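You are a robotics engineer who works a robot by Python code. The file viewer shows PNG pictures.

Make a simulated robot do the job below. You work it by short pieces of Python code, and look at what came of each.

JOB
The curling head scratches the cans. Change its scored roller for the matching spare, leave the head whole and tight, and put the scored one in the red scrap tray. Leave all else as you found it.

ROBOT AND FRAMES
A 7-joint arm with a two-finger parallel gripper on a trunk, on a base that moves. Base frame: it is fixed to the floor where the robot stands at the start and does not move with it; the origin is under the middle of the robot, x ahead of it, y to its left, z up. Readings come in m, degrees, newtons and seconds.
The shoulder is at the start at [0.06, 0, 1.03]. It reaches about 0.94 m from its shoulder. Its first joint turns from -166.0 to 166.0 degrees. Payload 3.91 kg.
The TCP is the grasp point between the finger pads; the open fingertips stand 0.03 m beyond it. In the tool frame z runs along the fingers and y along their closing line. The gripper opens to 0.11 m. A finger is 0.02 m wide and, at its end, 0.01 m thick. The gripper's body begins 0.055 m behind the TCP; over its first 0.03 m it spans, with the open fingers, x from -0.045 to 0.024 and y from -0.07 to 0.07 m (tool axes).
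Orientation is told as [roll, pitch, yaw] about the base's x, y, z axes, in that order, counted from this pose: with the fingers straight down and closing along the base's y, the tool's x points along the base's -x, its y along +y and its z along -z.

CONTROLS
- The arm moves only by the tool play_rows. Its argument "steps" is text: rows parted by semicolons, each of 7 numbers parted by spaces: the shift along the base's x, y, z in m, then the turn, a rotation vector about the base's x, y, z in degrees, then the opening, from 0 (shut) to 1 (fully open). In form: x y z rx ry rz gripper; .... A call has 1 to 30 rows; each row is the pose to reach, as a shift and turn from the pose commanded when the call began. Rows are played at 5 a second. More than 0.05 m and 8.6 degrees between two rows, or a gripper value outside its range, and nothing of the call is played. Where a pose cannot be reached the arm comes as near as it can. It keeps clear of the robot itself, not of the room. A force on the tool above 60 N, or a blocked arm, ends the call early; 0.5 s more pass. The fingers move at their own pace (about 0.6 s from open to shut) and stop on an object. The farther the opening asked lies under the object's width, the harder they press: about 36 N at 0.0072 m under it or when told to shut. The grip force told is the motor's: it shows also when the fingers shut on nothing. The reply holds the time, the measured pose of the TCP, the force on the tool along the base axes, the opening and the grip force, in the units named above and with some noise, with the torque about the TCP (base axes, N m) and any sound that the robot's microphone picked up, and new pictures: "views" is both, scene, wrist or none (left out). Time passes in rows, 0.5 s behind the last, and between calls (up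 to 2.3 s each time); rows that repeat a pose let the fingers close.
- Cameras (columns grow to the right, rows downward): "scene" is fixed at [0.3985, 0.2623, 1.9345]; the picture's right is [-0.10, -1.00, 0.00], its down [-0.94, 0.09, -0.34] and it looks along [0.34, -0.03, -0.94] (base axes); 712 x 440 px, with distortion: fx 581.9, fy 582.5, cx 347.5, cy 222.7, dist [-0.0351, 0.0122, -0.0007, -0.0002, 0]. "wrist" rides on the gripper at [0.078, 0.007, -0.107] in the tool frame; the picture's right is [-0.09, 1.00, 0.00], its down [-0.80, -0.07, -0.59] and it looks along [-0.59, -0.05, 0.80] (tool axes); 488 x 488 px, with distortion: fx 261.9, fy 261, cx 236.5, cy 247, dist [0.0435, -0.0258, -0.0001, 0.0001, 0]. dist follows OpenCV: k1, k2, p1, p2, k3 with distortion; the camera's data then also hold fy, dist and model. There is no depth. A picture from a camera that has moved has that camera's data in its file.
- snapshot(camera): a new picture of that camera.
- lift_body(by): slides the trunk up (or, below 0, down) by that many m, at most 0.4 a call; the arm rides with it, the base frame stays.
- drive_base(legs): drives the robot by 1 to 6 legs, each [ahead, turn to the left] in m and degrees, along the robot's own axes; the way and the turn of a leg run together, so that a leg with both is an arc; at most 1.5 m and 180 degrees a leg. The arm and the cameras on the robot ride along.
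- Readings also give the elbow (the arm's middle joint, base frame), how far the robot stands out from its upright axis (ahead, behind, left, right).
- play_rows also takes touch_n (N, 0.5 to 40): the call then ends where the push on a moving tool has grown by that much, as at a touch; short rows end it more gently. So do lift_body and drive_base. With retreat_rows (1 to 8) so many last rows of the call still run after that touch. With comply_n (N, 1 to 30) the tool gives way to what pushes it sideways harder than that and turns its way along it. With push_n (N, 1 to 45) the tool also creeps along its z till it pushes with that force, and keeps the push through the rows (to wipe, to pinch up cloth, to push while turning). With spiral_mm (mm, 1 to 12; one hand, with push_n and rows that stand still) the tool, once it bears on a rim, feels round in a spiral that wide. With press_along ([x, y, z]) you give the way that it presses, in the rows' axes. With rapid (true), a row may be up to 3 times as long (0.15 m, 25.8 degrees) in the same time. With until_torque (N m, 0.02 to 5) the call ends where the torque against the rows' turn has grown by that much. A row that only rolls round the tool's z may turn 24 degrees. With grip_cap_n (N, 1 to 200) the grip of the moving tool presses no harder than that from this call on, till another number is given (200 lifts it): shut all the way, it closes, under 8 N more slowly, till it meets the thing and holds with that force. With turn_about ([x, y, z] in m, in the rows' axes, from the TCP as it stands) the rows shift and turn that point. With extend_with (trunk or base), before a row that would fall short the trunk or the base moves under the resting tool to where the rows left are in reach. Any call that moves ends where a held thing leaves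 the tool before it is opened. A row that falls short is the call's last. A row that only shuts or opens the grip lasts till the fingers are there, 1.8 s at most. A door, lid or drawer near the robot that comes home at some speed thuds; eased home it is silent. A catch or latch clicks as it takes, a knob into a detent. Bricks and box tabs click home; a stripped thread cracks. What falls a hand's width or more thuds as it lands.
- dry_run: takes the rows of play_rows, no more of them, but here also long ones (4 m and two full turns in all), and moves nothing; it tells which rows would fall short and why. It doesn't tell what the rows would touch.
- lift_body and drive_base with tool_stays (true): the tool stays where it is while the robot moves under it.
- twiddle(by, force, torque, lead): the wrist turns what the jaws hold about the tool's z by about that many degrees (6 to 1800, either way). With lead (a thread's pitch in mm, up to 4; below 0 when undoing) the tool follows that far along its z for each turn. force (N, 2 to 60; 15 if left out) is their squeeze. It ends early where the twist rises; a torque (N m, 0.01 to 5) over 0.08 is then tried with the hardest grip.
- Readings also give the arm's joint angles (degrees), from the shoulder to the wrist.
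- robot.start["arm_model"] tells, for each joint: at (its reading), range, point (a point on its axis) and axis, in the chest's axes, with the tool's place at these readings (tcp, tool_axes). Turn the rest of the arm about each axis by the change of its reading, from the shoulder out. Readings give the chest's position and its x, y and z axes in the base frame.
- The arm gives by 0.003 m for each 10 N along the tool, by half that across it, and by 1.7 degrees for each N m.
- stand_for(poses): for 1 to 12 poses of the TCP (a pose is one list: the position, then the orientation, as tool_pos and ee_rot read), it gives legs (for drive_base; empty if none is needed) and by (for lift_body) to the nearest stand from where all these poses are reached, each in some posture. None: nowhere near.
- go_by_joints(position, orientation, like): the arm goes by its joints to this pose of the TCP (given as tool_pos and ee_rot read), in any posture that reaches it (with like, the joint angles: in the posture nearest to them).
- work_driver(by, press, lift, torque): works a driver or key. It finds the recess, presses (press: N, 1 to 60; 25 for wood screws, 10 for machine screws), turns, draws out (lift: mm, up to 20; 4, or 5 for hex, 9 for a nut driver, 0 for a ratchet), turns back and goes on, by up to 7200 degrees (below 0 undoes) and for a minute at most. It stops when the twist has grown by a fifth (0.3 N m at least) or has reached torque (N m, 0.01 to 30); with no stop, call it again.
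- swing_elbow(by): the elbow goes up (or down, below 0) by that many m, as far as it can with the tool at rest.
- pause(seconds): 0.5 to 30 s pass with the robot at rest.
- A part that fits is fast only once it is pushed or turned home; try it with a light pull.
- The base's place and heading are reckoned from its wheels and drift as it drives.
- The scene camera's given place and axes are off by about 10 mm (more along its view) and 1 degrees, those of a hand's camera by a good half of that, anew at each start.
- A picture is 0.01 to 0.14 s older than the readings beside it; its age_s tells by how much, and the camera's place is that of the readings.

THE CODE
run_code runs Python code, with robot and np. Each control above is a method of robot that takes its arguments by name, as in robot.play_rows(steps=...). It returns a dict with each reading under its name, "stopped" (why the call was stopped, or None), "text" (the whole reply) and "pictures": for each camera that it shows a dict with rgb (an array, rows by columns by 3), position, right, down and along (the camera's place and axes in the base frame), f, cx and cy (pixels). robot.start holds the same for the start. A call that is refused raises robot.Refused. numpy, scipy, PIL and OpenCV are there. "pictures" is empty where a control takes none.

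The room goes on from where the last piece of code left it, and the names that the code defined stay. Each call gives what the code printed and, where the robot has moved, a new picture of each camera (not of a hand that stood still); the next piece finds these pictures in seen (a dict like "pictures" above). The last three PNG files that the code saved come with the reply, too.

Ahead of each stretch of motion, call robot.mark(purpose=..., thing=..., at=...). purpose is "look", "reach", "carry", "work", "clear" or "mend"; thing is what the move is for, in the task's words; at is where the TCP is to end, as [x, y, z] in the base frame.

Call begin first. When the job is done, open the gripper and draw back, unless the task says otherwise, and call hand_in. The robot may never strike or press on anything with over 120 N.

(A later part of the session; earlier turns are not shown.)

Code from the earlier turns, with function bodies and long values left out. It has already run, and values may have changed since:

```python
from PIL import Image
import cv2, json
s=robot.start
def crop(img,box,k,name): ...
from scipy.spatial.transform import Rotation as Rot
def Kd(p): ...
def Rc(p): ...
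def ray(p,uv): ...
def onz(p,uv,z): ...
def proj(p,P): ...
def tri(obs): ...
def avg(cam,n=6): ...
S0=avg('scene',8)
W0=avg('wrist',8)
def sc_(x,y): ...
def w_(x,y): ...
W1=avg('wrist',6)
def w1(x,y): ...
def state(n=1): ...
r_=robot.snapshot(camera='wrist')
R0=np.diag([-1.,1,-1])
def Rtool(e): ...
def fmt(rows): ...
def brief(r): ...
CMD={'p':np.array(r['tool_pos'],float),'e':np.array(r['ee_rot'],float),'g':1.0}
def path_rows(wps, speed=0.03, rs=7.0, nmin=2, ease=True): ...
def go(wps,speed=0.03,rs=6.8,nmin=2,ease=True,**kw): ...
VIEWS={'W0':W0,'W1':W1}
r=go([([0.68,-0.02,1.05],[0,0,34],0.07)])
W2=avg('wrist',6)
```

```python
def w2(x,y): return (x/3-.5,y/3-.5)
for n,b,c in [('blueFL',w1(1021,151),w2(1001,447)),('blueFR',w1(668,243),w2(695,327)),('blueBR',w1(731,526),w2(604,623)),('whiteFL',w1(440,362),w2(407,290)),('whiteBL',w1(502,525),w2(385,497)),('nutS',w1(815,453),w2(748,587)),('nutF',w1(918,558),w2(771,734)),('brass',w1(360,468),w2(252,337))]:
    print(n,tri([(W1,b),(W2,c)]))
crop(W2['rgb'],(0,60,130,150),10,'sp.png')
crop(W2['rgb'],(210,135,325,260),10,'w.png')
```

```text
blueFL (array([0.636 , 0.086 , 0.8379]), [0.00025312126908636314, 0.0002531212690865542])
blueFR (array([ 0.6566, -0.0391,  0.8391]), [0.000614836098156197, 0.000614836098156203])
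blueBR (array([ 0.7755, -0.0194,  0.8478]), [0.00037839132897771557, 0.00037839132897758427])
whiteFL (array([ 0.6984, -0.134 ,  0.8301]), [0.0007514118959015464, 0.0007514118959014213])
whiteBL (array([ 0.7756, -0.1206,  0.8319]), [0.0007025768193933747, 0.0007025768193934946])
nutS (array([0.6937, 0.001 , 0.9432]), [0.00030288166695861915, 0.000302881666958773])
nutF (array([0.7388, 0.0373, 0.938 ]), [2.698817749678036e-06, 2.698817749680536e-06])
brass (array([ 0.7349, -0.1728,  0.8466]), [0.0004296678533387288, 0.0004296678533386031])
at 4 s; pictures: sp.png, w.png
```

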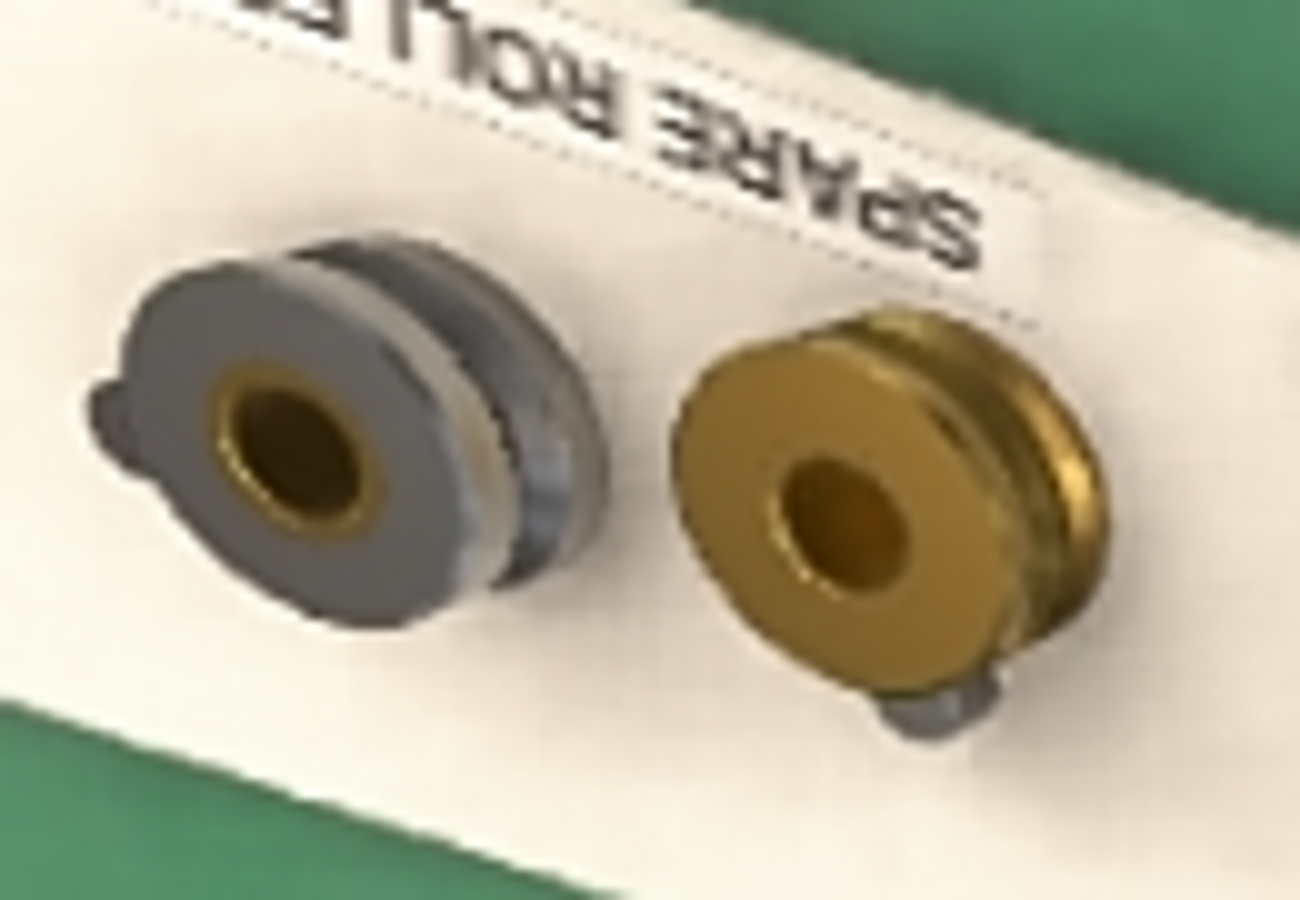

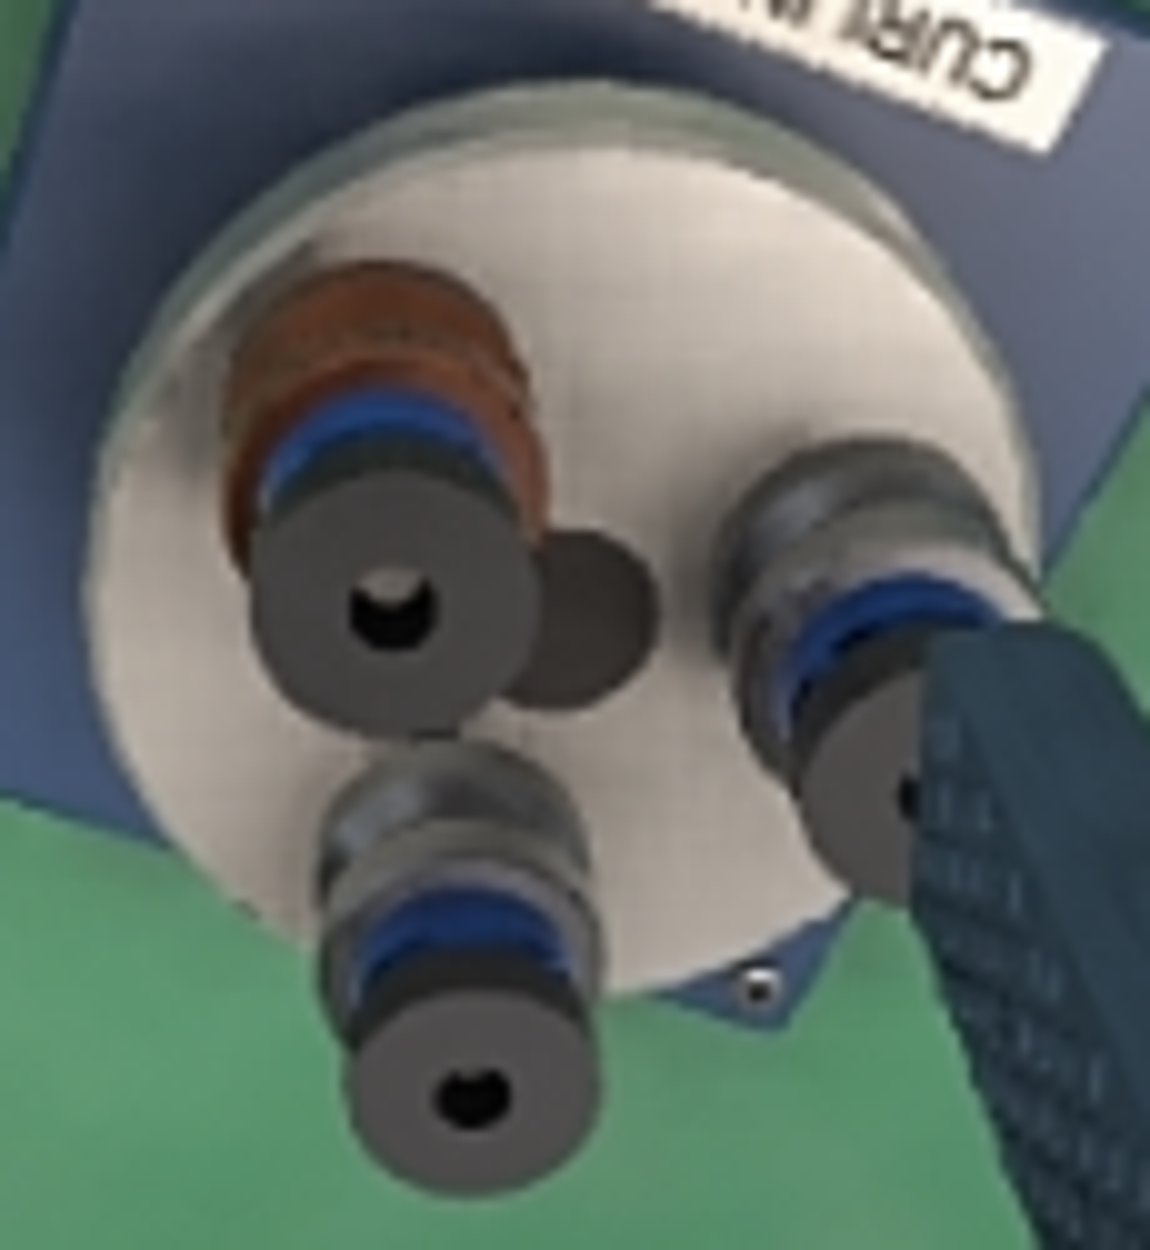

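```python
r=go([([0.697,0.003,0.99],[0,0,68],0.046)])
W3=avg('wrist',6); VIEWS['W3']=W3
crop(W3['rgb'],(130,80,370,300),6,'w.png')
crop(W3['rgb'],(0,0,488,310),3,'w2.png')
```

```text
{'t': 5.7, 'tool_pos': [0.6973, 0.0044, 0.9887], 'ee_rot': [0.2, 0.1, 68.0], 'force': [0.2, -0.2, 0.4], 'moment': [0.03, -0.01, 0.02], 'gripper_width': 0.0455, 'grip_force': 0.1, 'stopped': None, 'joint angles': [5.0, 15.2, 5.9, 114.2, -1.9, 50.8, -65.6]}
at 6 s; pictures: scene, wrist, w.png, w2.png
```

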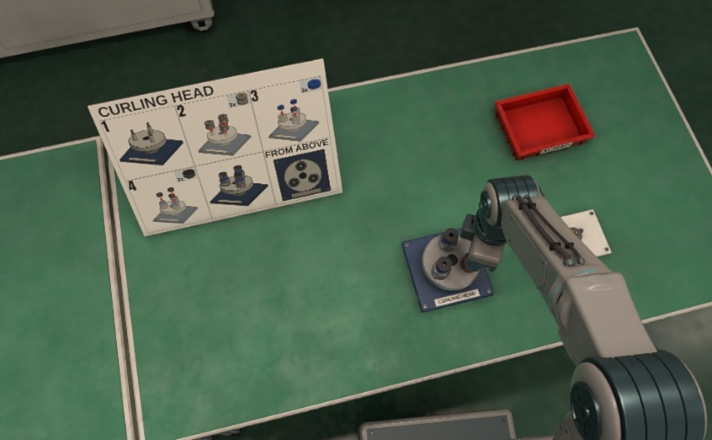

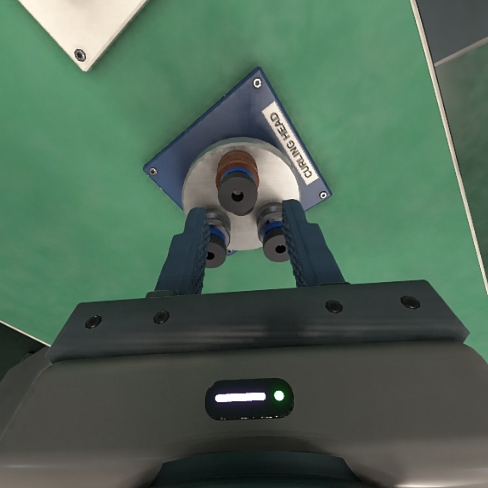

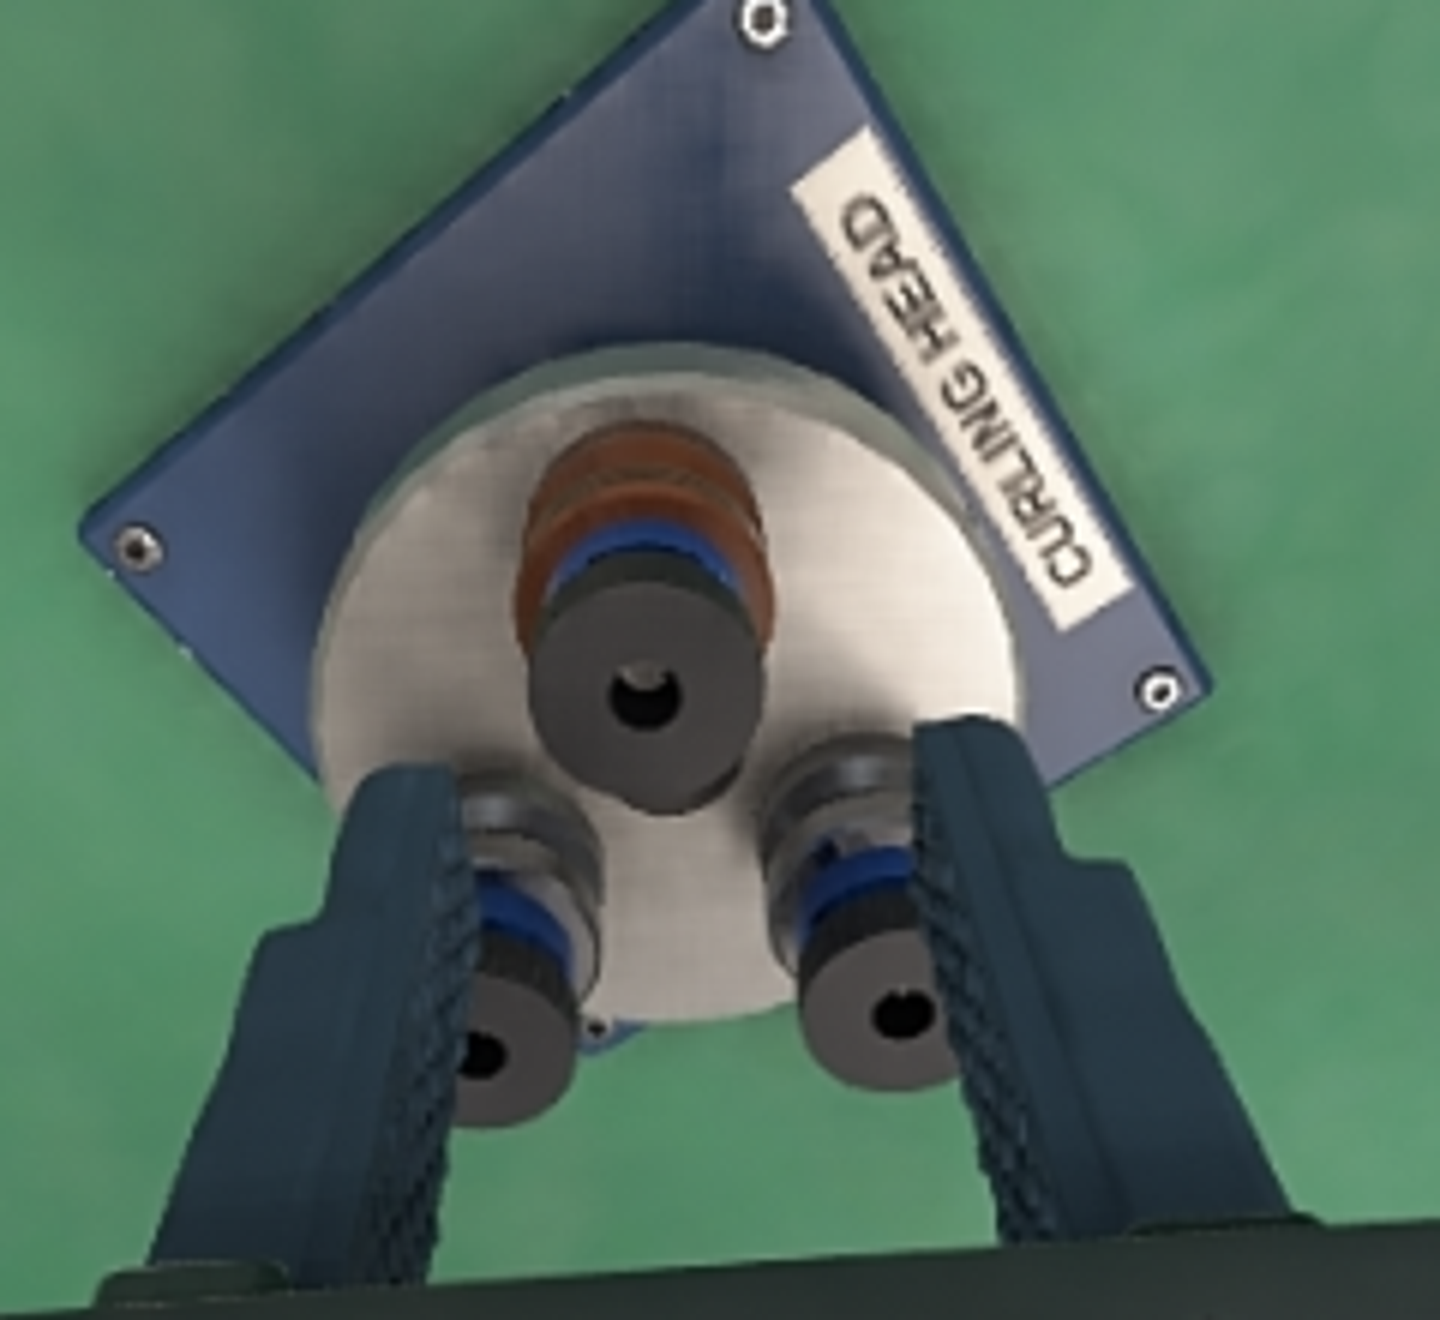

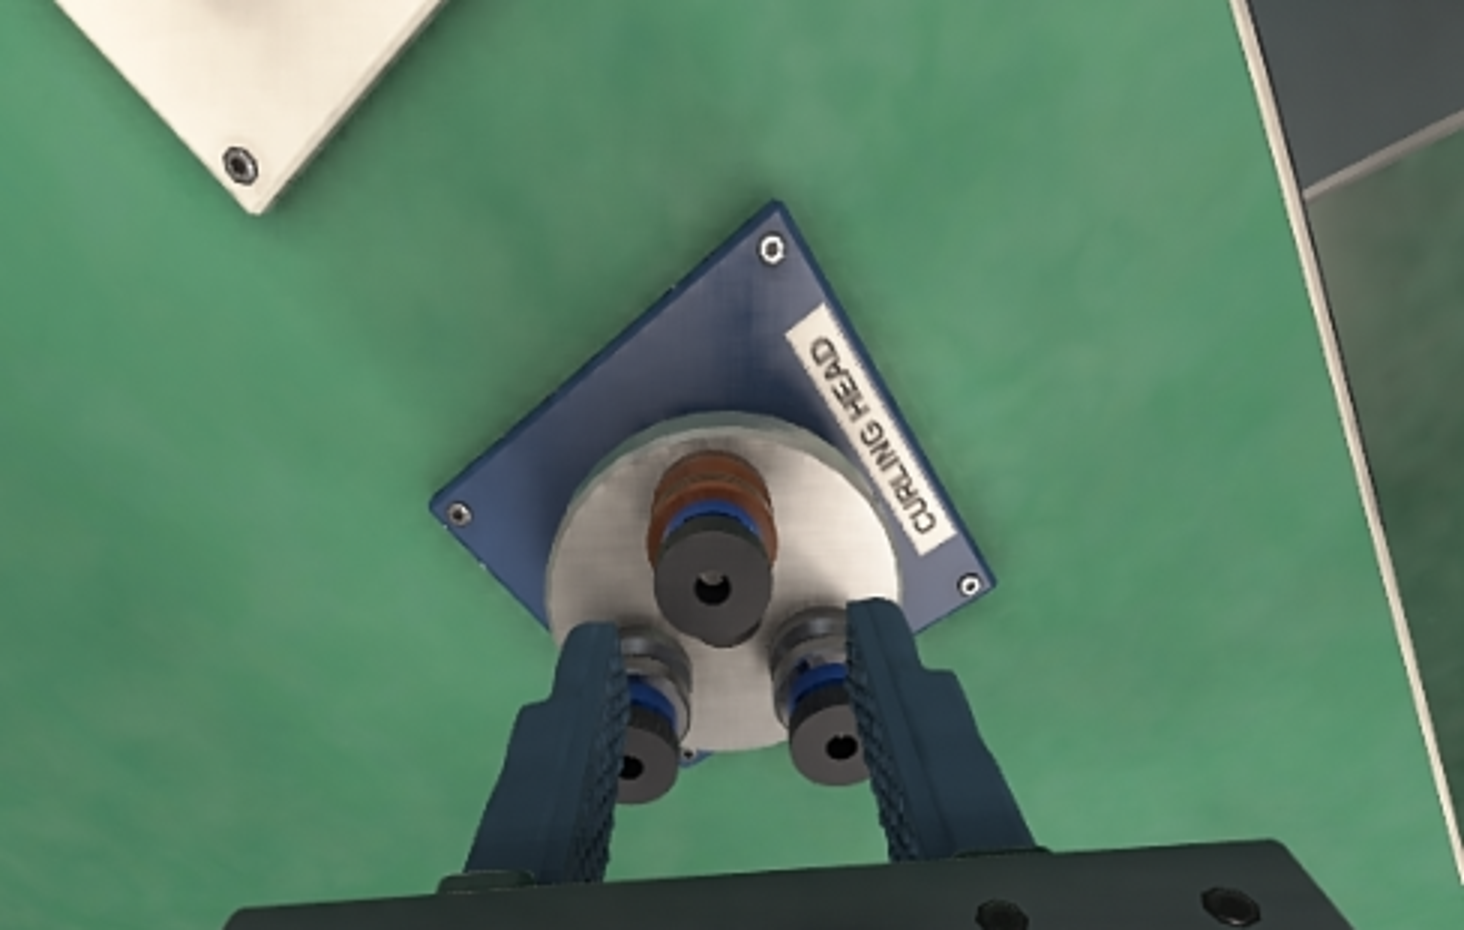

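```python
for i in range(4):
    p=robot.snapshot(camera='wrist')['pictures']['wrist']; print(p['position'],p['along'],p['right'])
from scipy.optimize import least_squares
def w3(x,y): return (130+x/6-.5,80+y/6-.5)
# nominal mount, from the start
Rt0=Rtool(s['ee_rot']); pw=s['pictures']['wrist']
Rm=Rt0.T@Rc(pw); tm=Rt0.T@(pw['position']-np.array(s['tool_pos']))
print(Rm.T,tm)
for V,e,tp in [(W1,[0,0,.3],[0.6166,-0.0515,1.1347]),(W2,[-.1,.2,34.2],[0.6798,-0.0193,1.0497]),(W3,[.2,.1,68.0],[0.6973,0.0044,0.9887])]:
    Rt=Rtool(e); print((Rt.T@Rc(V)).T, Rt.T@(V['position']-np.array(tp)))
```

```text
[ 0.6617 -0.0648  1.0946] [ 0.2682  0.529  -0.8052] [-0.8895  0.457   0.0039]
[ 0.6617 -0.0648  1.0946] [ 0.2682  0.529  -0.8052] [-0.8895  0.457   0.0039]
[ 0.6617 -0.0648  1.0946] [ 0.2682  0.529  -0.8052] [-0.8895  0.457   0.0039]
[ 0.6617 -0.0648  1.0946] [ 0.2682  0.529  -0.8052] [-0.8895  0.457   0.0039]
[[-0.0901  0.9959  0.0001]
 [-0.8006 -0.0724 -0.5948]
 [-0.5923 -0.0537  0.804 ]] [ 0.0777  0.0055 -0.1059]
[[-0.0875  0.9962 -0.0005]
 [-0.8013 -0.0707 -0.5941]
 [-0.5918 -0.0516  0.8045]] [ 0.0774  0.0068 -0.1047]
[[-0.0886  0.996  -0.0006]
 [-0.8015 -0.0718 -0.5936]
 [-0.5913 -0.052   0.8047]] [ 0.0769  0.0072 -0.1058]
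[[-0.0905  0.9959 -0.0006]
 [-0.8006 -0.073  -0.5948]
 [-0.5924 -0.0533  0.804 ]] [ 0.0777  0.0075 -0.1057]
at 6 s; pictures: none, as the robot has not moved
```

```python
Rm=np.array([[-0.0892,0.996,-0.0004],[-0.801,-0.072,-0.5943],[-0.592,-0.0527,0.8043]]).T
u_,_,v_=np.linalg.svd(Rm); Rm=u_@v_
tm=np.array([0.0775,0.0068,-0.1056])
def toolpose(V):
    R=Rc(V); u,_,v=np.linalg.svd(R); R=u@v
    Rt=R@Rm.T; return Rt,np.array(V['position'])-Rt@tm
KW,DW=Kd(W1)
def pcam(q): return cv2.projectPoints(np.atleast_2d(q).astype(float),np.zeros(3),np.zeros(3),KW,DW)[0][:,0]
def refine_dark(V,uv,rad=2.0):
    g=cv2.cvtColor(V['rgb'],cv2.COLOR_RGB2GRAY).astype(float)
    return uv
OBS={ # name: {view: uv}
 'bFL':{'W0':w_(1013,107),'W1':w1(1021,151),'W2':w2(1001,447),'W3':w3(1160,692)},
 'bFR':{'W0':w_(682,174),'W1':w1(668,243),'W2':w2(695,327),'W3':w3(763,19)},
 'bBR':{'W1':(255+94/12-.5,145+922/12-.5),'W2':w2(604,623),'W3':w3(137,549)},
 'bBL':{'W2':(210+758/10-.5,135+987/10-.5),'W3':w3(597,1028)},
 'wFL':{'W0':w_(458,261),'W1':w1(440,362),'W2':w2(407,290)},
 'wBL':{'W1':w1(502,525),'W2':w2(385,497),'W3':w2(240,164)},
 'nS':{'W1':(255+351/12-.5,145+697/12-.5),'W2':(210+394/10-.5,135+608/10-.5),'W3':w3(646,696)},
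 'nF':{'W1':(255+659/12-.5,145+1017/12-.5),'W2':(210+473/10-.5,135+1096/10-.5),'W3':w3(474,1053)},
 'nL':{'W1':(255+898/12-.5,145+573/12-.5),'W3':w3(903,1011)},
 'brass':{'W1':w1(360,468),'W2':(84.3-.5,60+52.2-.5)},
}
FOBS=[(0.0455,1,-1,w3(455,765)),(0.0455,1,1,w3(915,725)),(0.07,1,-1,w2(556,628)),(0.07,1,1,w2(908,597)),(0.11,1,-1,w1(295,490)),(0.11,1,1,w1(1027,422)),
      (0.11,-1,-1,w1(327,585)),(0.11,-1,1,w1(1013,530)),(0.07,-1,-1,w2(575,700)),(0.07,-1,1,w2(903,680))]
def BA(usef=True,verbose=True):
    vn=sorted({v for o in OBS.values() for v in o}); pn=list(OBS)
    X0=[tri([(VIEWS[v],uv) for v,uv in OBS[n].items()])[0] for n in pn]
    TP={v:toolpose(VIEWS[v]) for v in vn}
    def un(x): return x[:6],x[6:8],x[8:8+6*len(vn)].reshape(-1,6),x[8+6*len(vn):].reshape(-1,3)
    def res(x):
        m,f,dv,X=un(x); R=Rm@Rot.from_rotvec(m[3:]).as_matrix(); t=tm+m[:3]
        out=[m[:3]/0.005,m[3:]/np.radians(.6),[(f[0]-0.009)/0.002,(f[1]-0.03)/0.001]]
        for i,v in enumerate(vn):
            sg=(0.004,.4) if v=='W0' else (0.0005,.1)
            out+=[dv[i,:3]/sg[0],dv[i,3:]/np.radians(sg[1])]
        for j,n in enumerate(pn):
            for v,uv in OBS[n].items():
                i=vn.index(v); Rt,pt=TP[v]; Rt=Rot.from_rotvec(dv[i,3:]).as_matrix()@Rt; pt=pt+dv[i,:3]
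                q=R.T@(Rt.T@(X[j]-pt)-t); out.append((pcam(q)[0]-uv)/0.3)
        if usef:
            for w,sx,sy,uv in FOBS:
                q=R.T@(np.array([sx*f[0],sy*w/2,f[1]])-t); out.append((pcam(q)[0]-uv)/(0.7 if sx>0 else 1.5))
        # level plate, level nuts
        zb=[X[pn.index(n)][2] for n in ('bFL','bFR','bBR','bBL')]; out.append((zb-np.mean(zb))/0.0003)
        zb=[X[pn.index(n)][2] for n in ('nS','nF','nL')]; out.append((zb-np.mean(zb))/0.0003)
        zb=[X[pn.index(n)][2] for n in ('wFL','wBL')]; out.append((zb-np.mean(zb))/0.0003)
        return np.concatenate(out)
    x0=np.concatenate([np.zeros(6),[0.009,0.03],np.zeros(6*len(vn)),np.ravel(X0)])
    o=least_squares(res,x0,x_scale=1e-3); m,f,dv,X=un(o.x)
    sd=np.sqrt(np.diag(np.linalg.inv(o.jac.T@o.jac))); sm,sf,_,sX=un(sd)
    if verbose:
        print('cost',2*o.cost,len(o.fun)-len(o.x),'mount',m[:3],np.degrees(m[3:]),'sd',sm[:3],np.degrees(sm[3:]),'finger',f)
        for n,x,e in zip(pn,X,sX): print(n,x,e)
        for v,d in zip(vn,dv): print(v,d[:3],np.degrees(d[3:]))
    return m,dict(zip(pn,X)),dict(zip(vn,dv))
BA(False); M,PT,DV=BA(True)
```

```text
cost 7.246238768789198 37 mount [ 0.0064 -0.0038 -0.    ] [-0.347  -0.0097  0.1429] sd [0.002  0.0016 0.005 ] [0.2465 0.3508 0.4443] finger [0.009 0.03 ]
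bFL [0.6355 0.0863 0.8261] [0.0011 0.0011 0.0055]
bFR [ 0.6568 -0.0432  0.8261] [0.0012 0.0013 0.0055]
bBR [ 0.7861 -0.0222  0.8261] [0.0017 0.0018 0.0055]
bBL [0.765  0.1075 0.8261] [0.0017 0.0018 0.0055]
wFL [ 0.6982 -0.1406  0.8224] [0.0021 0.0018 0.0058]
wBL [ 0.7784 -0.1276  0.8224] [0.0023 0.0022 0.0059]
nS [0.6992 0.0007 0.9246] [0.0012 0.0012 0.0054]
nF [0.7449 0.0377 0.9246] [0.0015 0.0014 0.0053]
nL [0.6896 0.0584 0.9245] [0.0011 0.0011 0.0053]
brass [ 0.733  -0.1786  0.8442] [0.0034 0.0029 0.0079]
W0 [ 0.0013 -0.0008  0.0002] [ 0.0793 -0.0368 -0.085 ]
W1 [ 0. -0. -0.] [-0.0276 -0.0063  0.0245]
W2 [-0.0002  0.      0.    ] [ 0.0191  0.0093 -0.0455]
W3 [ 0.0002 -0.      0.    ] [0.005  0.004  0.0253]
cost 15.228683074350657 57 mount [ 0.005  -0.0045 -0.0058] [-0.2427  0.0481  0.3919] sd [0.0006 0.0006 0.0011] [0.1728 0.2048 0.1894] finger [0.0092 0.0302]
bFL [0.6363 0.0867 0.8328] [0.0007 0.001  0.0021]
bFR [ 0.6571 -0.0425  0.8328] [0.0007 0.0006 0.0021]
bBR [ 0.7858 -0.022   0.8328] [0.0012 0.0009 0.0021]
bBL [0.7653 0.1073 0.8328] [0.0011 0.0013 0.0021]
wFL [ 0.6981 -0.1398  0.8287] [0.0012 0.0011 0.003 ]
wBL [ 0.7781 -0.1269  0.8287] [0.0016 0.0011 0.0031]
nS [0.6997 0.0009 0.9314] [0.0006 0.0006 0.0017]
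nF [0.7452 0.0375 0.9313] [0.0009 0.0009 0.0017]
nL [0.6903 0.0583 0.9312] [0.0006 0.0009 0.0016]
brass [ 0.733  -0.178   0.8497] [0.0026 0.0023 0.006 ]
W0 [ 0.0016 -0.0002  0.0003] [ 0.077  -0.0611 -0.0208]
W1 [ 0.      0.0001 -0.    ] [-0.0083  0.0108  0.0355]
W2 [-0.0002  0.0001 -0.    ] [ 0.0085  0.015  -0.0437]
W3 [ 0.0002 -0.0002  0.    ] [ 0.0138 -0.015   0.0198]
at 6 s; pictures: none, as the robot has not moved
```

```python
def corr(V,dv=None):
    Rt,pt=toolpose(V)
    if dv is not None:
        Rt=Rot.from_rotvec(dv[3:]).as_matrix()@Rt; pt=pt+dv[:3]
    R=Rt@Rm@Rot.from_rotvec(M[3:]).as_matrix()
    C=dict(V); C.update(position=pt+Rt@(tm+M[:3]),right=R[:,0],down=R[:,1],along=R[:,2]); return C
def circ(c,r,z,n=120):
    a=np.linspace(0,2*np.pi,n); return np.c_[c[0]+r*np.cos(a),c[1]+r*np.sin(a),np.full(n,z)]
def overlay(C,curves,box,k,name,gain=1.0):
    im=Image.fromarray(C['rgb']).crop(box); im=np.array(im.resize((int(im.width*k),int(im.height*k)),Image.BICUBIC))
    if gain!=1: im=(255*(im/255.)**(1/gain)).astype(np.uint8)
    im=np.ascontiguousarray(im)
    cols=[(255,255,0),(0,255,255),(255,0,255),(0,255,0),(255,128,0),(255,255,255),(255,0,0)]
    for i,cv in enumerate(curves):
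        uv=(proj(C,cv)+.5-np.array(box[:2]))*k
        for q in uv[::2] if len(uv)>10 else uv: cv2.circle(im,(int(q[0]),int(q[1])),1 if len(uv)>10 else 3,cols[i%7],-1)
    Image.fromarray(im).save(name)
C1,C2,C3=[corr(VIEWS[v],DV[v]) for v in('W1','W2','W3')]
n=PT['nS']
print('nut r',[np.linalg.norm(onz(C3,w3(*a),n[2])-n) for a in [(529,690),(764,690),(646,581)]], 'hole',[np.linalg.norm(onz(C3,w3(*a),n[2])-n) for a in [(610,696),(682,696)]])
def zof(C,uv,c,r):
    # near-side height where ray meets cylinder radius r
    o,v=ray(C,uv); a=v[:2]@v[:2]; b=2*(o[:2]-c[:2])@v[:2]; cc=(o[:2]-c[:2])@(o[:2]-c[:2])-r*r
    t=(-b-np.sqrt(b*b-4*a*cc))/(2*a); return (o+t*v)[2]
overlay(C3,[circ(n,.013,n[2]),circ(n,.013,n[2]-.012),circ(n,.012,n[2]-.022),circ(n,.016,n[2]-.022),circ(n,.016,n[2]-.046)],(205,135,275,225),14,'a.png',1.5)
overlay(C3,[],(205,135,275,225),14,'b.png',1.5)
overlay(C3,[],(245,190,305,275),14,'c.png',1.5)
```

```text
nut r [np.float64(0.013553439778346272), np.float64(0.01383355494621576), np.float64(0.013775744865237803)] hole [np.float64(0.004126410675752278), np.float64(0.004282894867743211)]
at 6 s; pictures: a.png, b.png, c.png
```

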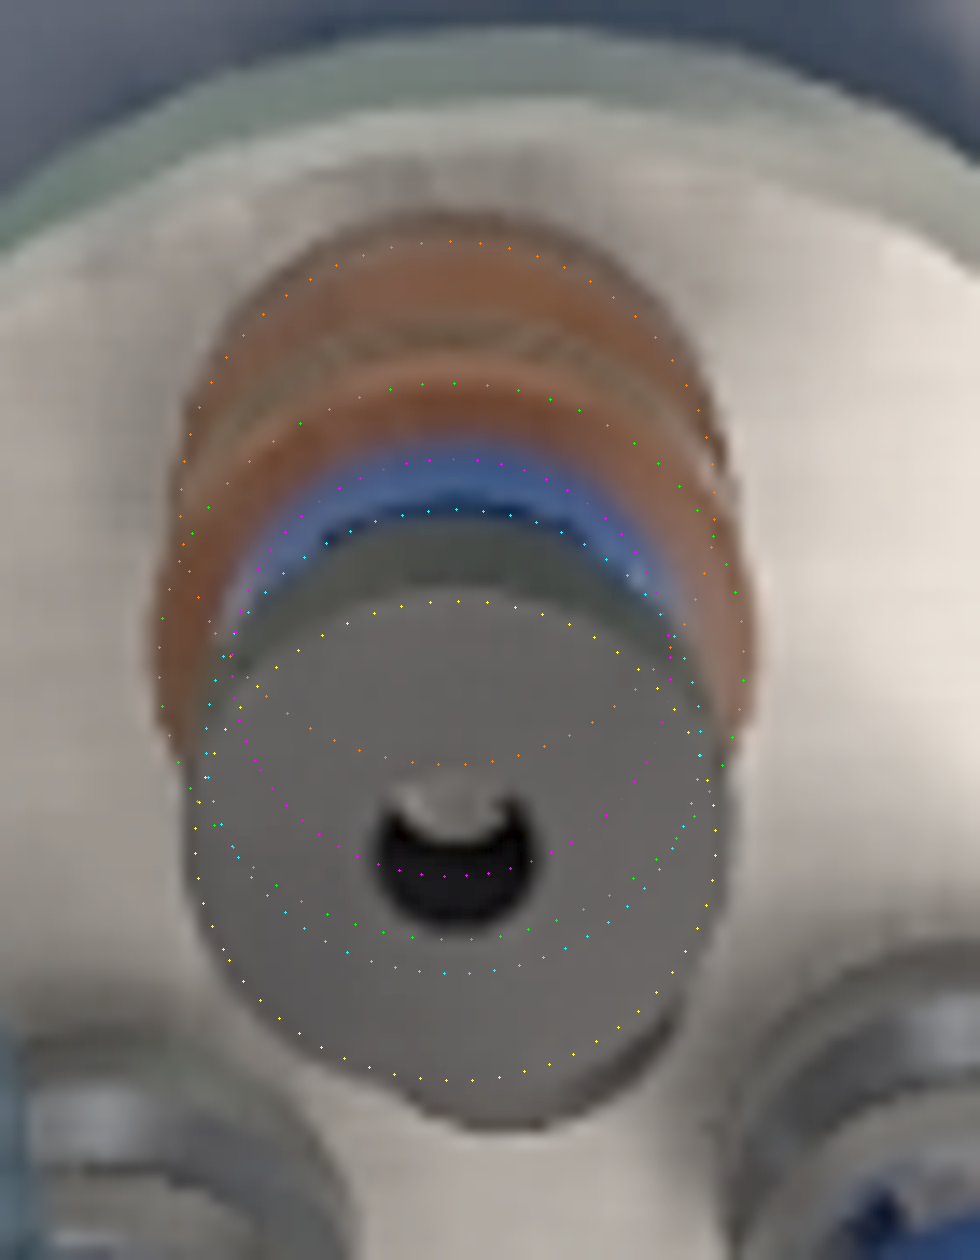

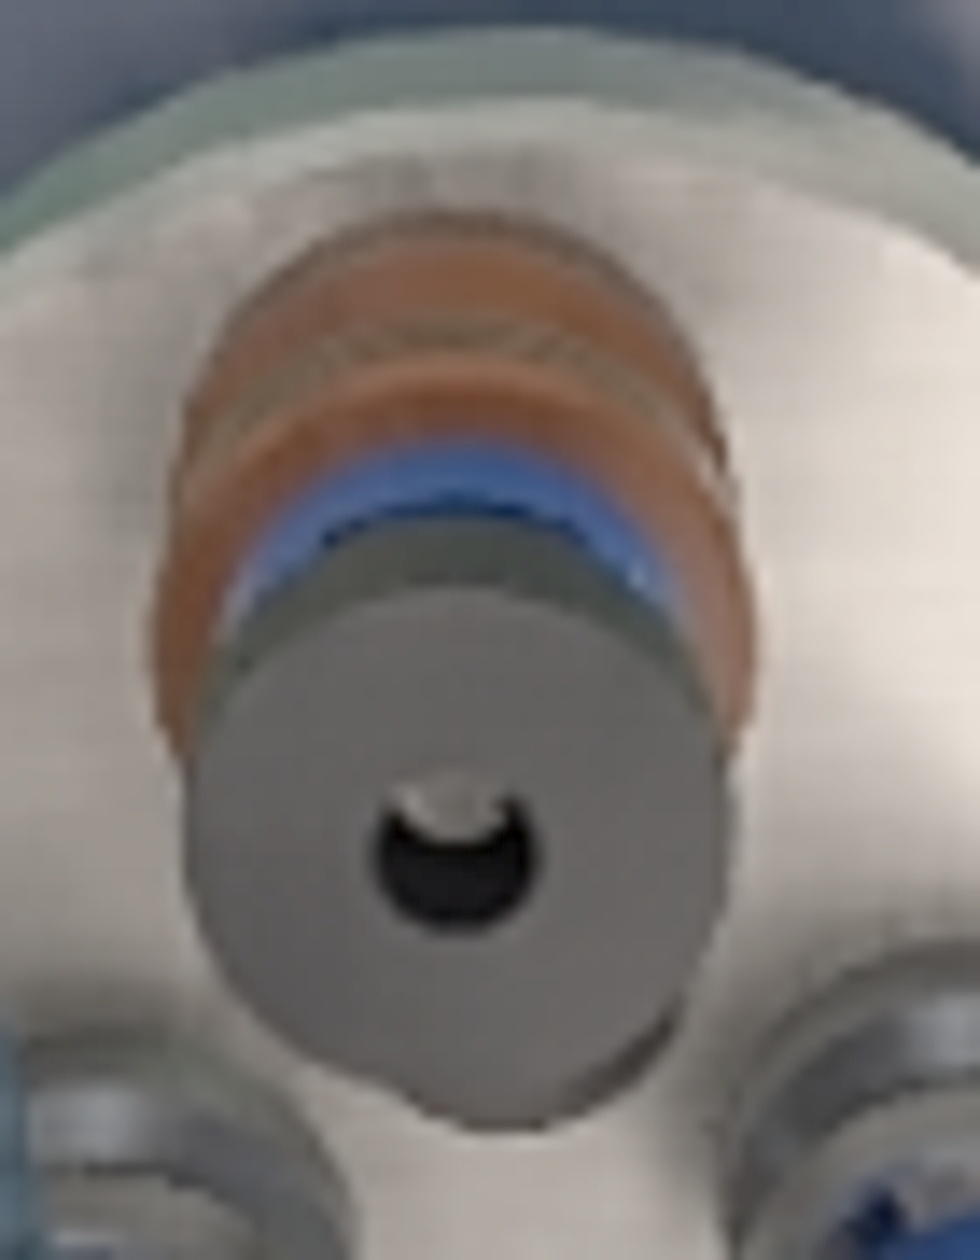

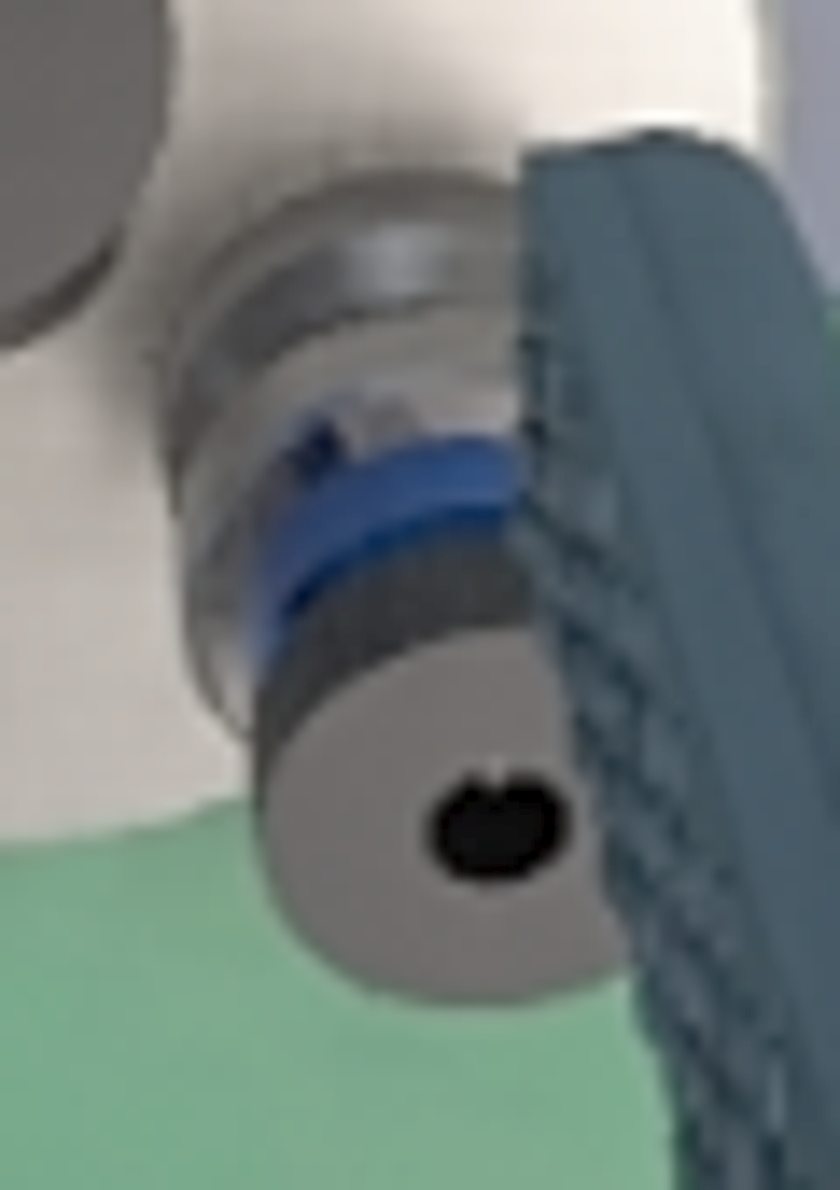

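```python
a3=lambda x,y:(205+x/14-.5,135+y/14-.5); c3=lambda x,y:(245+x/14-.5,190+y/14-.5)
E={'nuttop':((455,585),(490,630)),'nutbot':((455,515),(470,537)),'sptop':((455,495),(465,507)),'spbot':((455,440),(455,436)),'rotop':((452,375),(440,360)),'flangebot':((452,318),(430,302)),'robot':((450,208),(410,170))}
for k,(a,c) in E.items():
    print(k,[(r_,round(zof(C3,a3(*a),PT['nS'],r_),4),round(zof(C3,c3(*c),PT['nL'],r_),4)) for r_ in ((.012,.013,.014) if k[0]!='r' and k[0]!='f' else (.016,.017,.018))])
print('disc',tri([(C1,(255+550/12-.5,145+573/12-.5)),(C2,(210+565/10-.5,135+620/10-.5))]))
cen=np.mean([PT[k] for k in('nS','nF','nL')],0); print(cen)
for z in(.875,.88,.885): print(z,onz(C1,(255+550/12-.5,145+573/12-.5),z))
overlay(C2,[circ(PT['nF'],.014,n[2]),circ(PT['nF'],.014,n[2]-.010),circ(PT['nF'],.013,n[2]-.015),circ(PT['nF'],.013,n[2]-.023),circ(PT['nF'],.017,n[2]-.023),circ(PT['nF'],.017,n[2]-.049)],(232,200,282,260),18,'a.png',1.5)
overlay(C2,[],(232,200,282,260),18,'b.png',1.5)
```

```text
nuttop [(0.012, np.float64(0.9268), np.float64(0.9292)), (0.013, np.float64(0.9293), np.float64(0.9307)), (0.014, np.float64(0.9318), np.float64(0.9321))]
nutbot [(0.012, np.float64(0.9174), np.float64(0.9195)), (0.013, np.float64(0.9201), np.float64(0.9211)), (0.014, np.float64(0.9227), np.float64(0.9226))]
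sptop [(0.012, np.float64(0.9146), np.float64(0.9162)), (0.013, np.float64(0.9173), np.float64(0.9178)), (0.014, np.float64(0.92), np.float64(0.9194))]
spbot [(0.012, np.float64(0.9065), np.float64(0.9082)), (0.013, np.float64(0.9093), np.float64(0.9098)), (0.014, np.float64(0.9121), np.float64(0.9114))]
rotop [(0.016, np.float64(0.9081), np.float64(0.9058)), (0.017, np.float64(0.911), np.float64(0.9075)), (0.018, np.float64(0.914), np.float64(0.9092))]
flangebot [(0.016, np.float64(0.8988), np.float64(0.8986)), (0.017, np.float64(0.902), np.float64(0.9004)), (0.018, np.float64(0.9051), np.float64(0.9021))]
robot [(0.016, np.float64(0.8789), np.float64(0.8807)), (0.017, np.float64(0.8824), np.float64(0.8827)), (0.018, np.float64(0.8858), np.float64(0.8846))]
disc (array([0.7106, 0.0325, 0.8822]), [1.8088960145873253e-05, 1.8088960145735305e-05])
[0.7117 0.0322 0.9313]
0.875 [0.7141 0.0341 0.875 ]
0.88 [0.7117 0.033  0.88  ]
0.885 [0.7092 0.0319 0.885 ]
at 6 s; pictures: a.png, b.png
```

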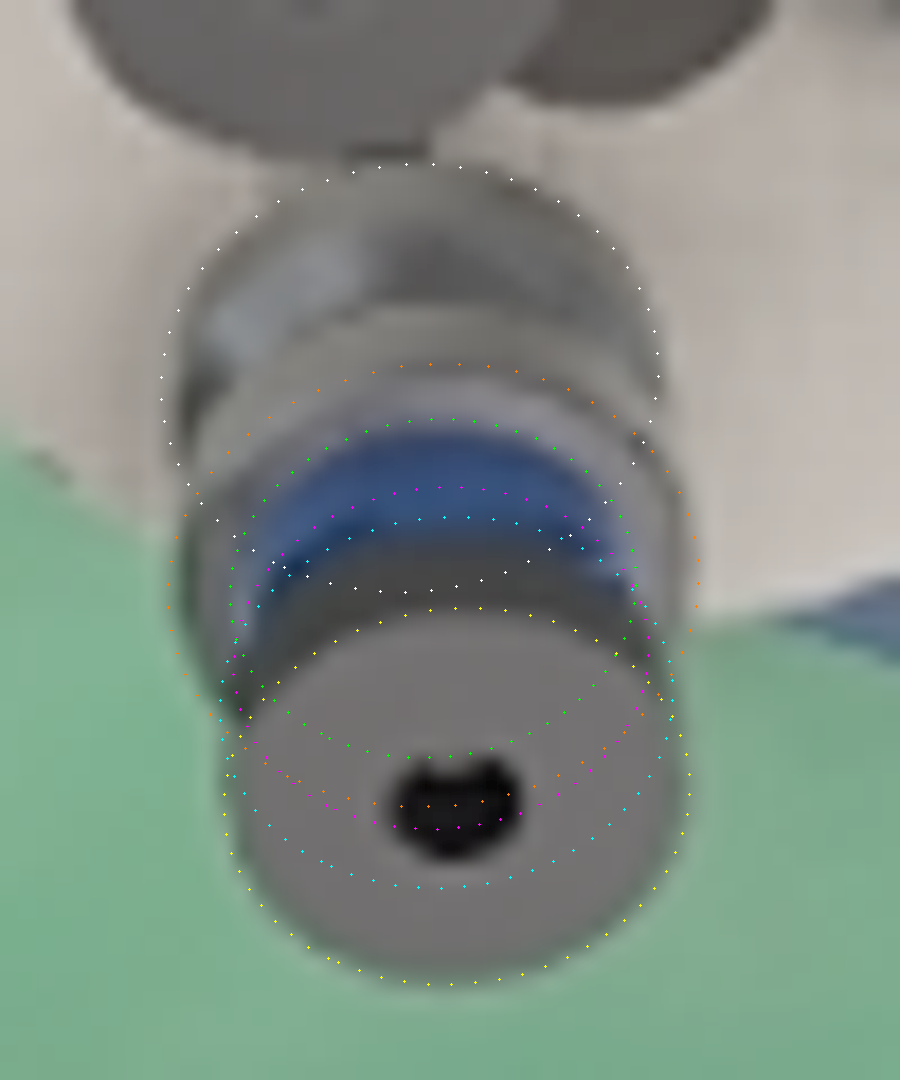

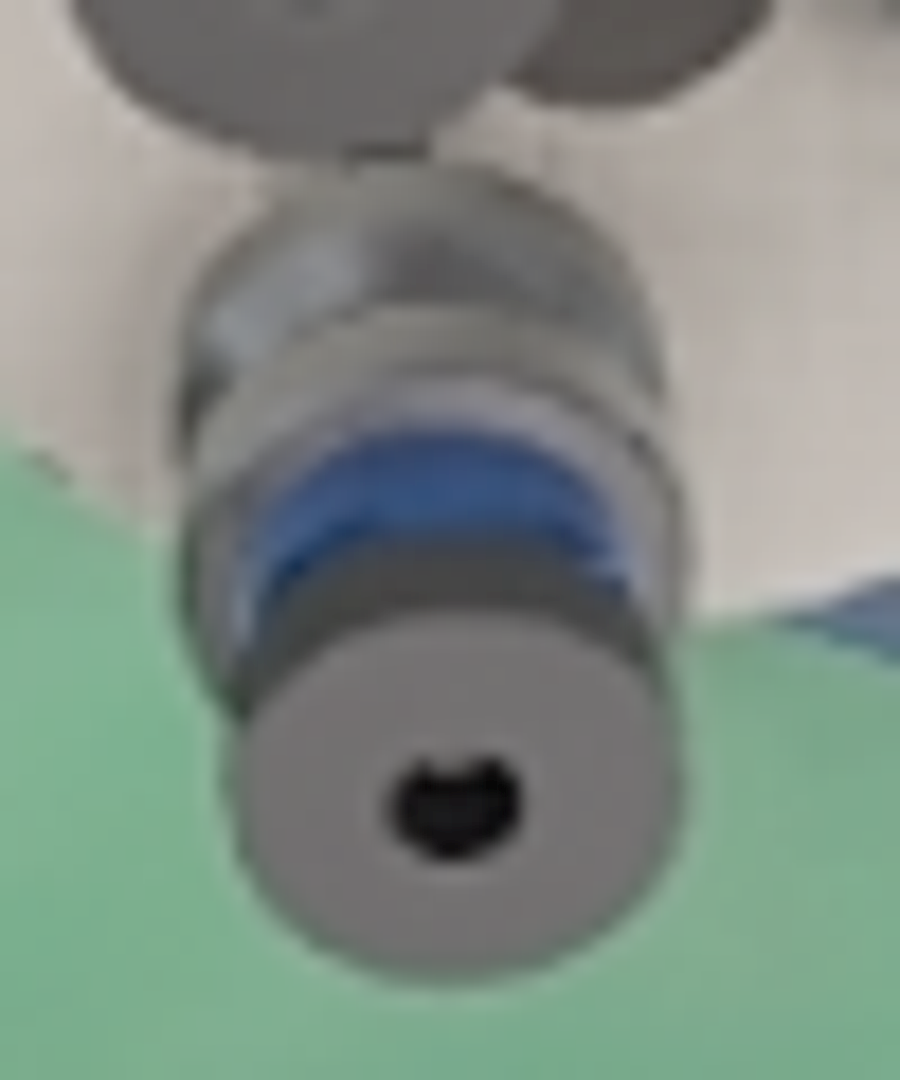

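```python
robot.mark(purpose="reach",thing="nut of the scored roller",at=[0.6997,0.0009,0.9505])
r=go([([0.6995,0.0003,0.972],[0,0,68],0.041),([0.6995,0.0003,0.951],[0,0,68],0.038)],speed=0.012)
W4=avg('wrist',6); VIEWS['W4']=W4
print(toolpose(W4)[1])
C4=corr(W4)
overlay(C4,[circ(n,.0138,n[2]),circ(n,.004,n[2])],(180,130,320,280),9,'a.png',1.5)
```

```text
{'t': 7.1, 'tool_pos': [0.6993, 0.001, 0.9511], 'ee_rot': [0.2, -0.1, 67.8], 'force': [0.4, 0.1, 0.3], 'moment': [-0.02, -0.02, 0.0], 'gripper_width': 0.0386, 'grip_force': 0.0, 'stopped': None, 'joint angles': [5.1, 18.9, 5.6, 116.4, -2.5, 45.0, -65.5]}
[0.6986 0.0007 0.9503]
at 7 s; pictures: scene, wrist, a.png
```

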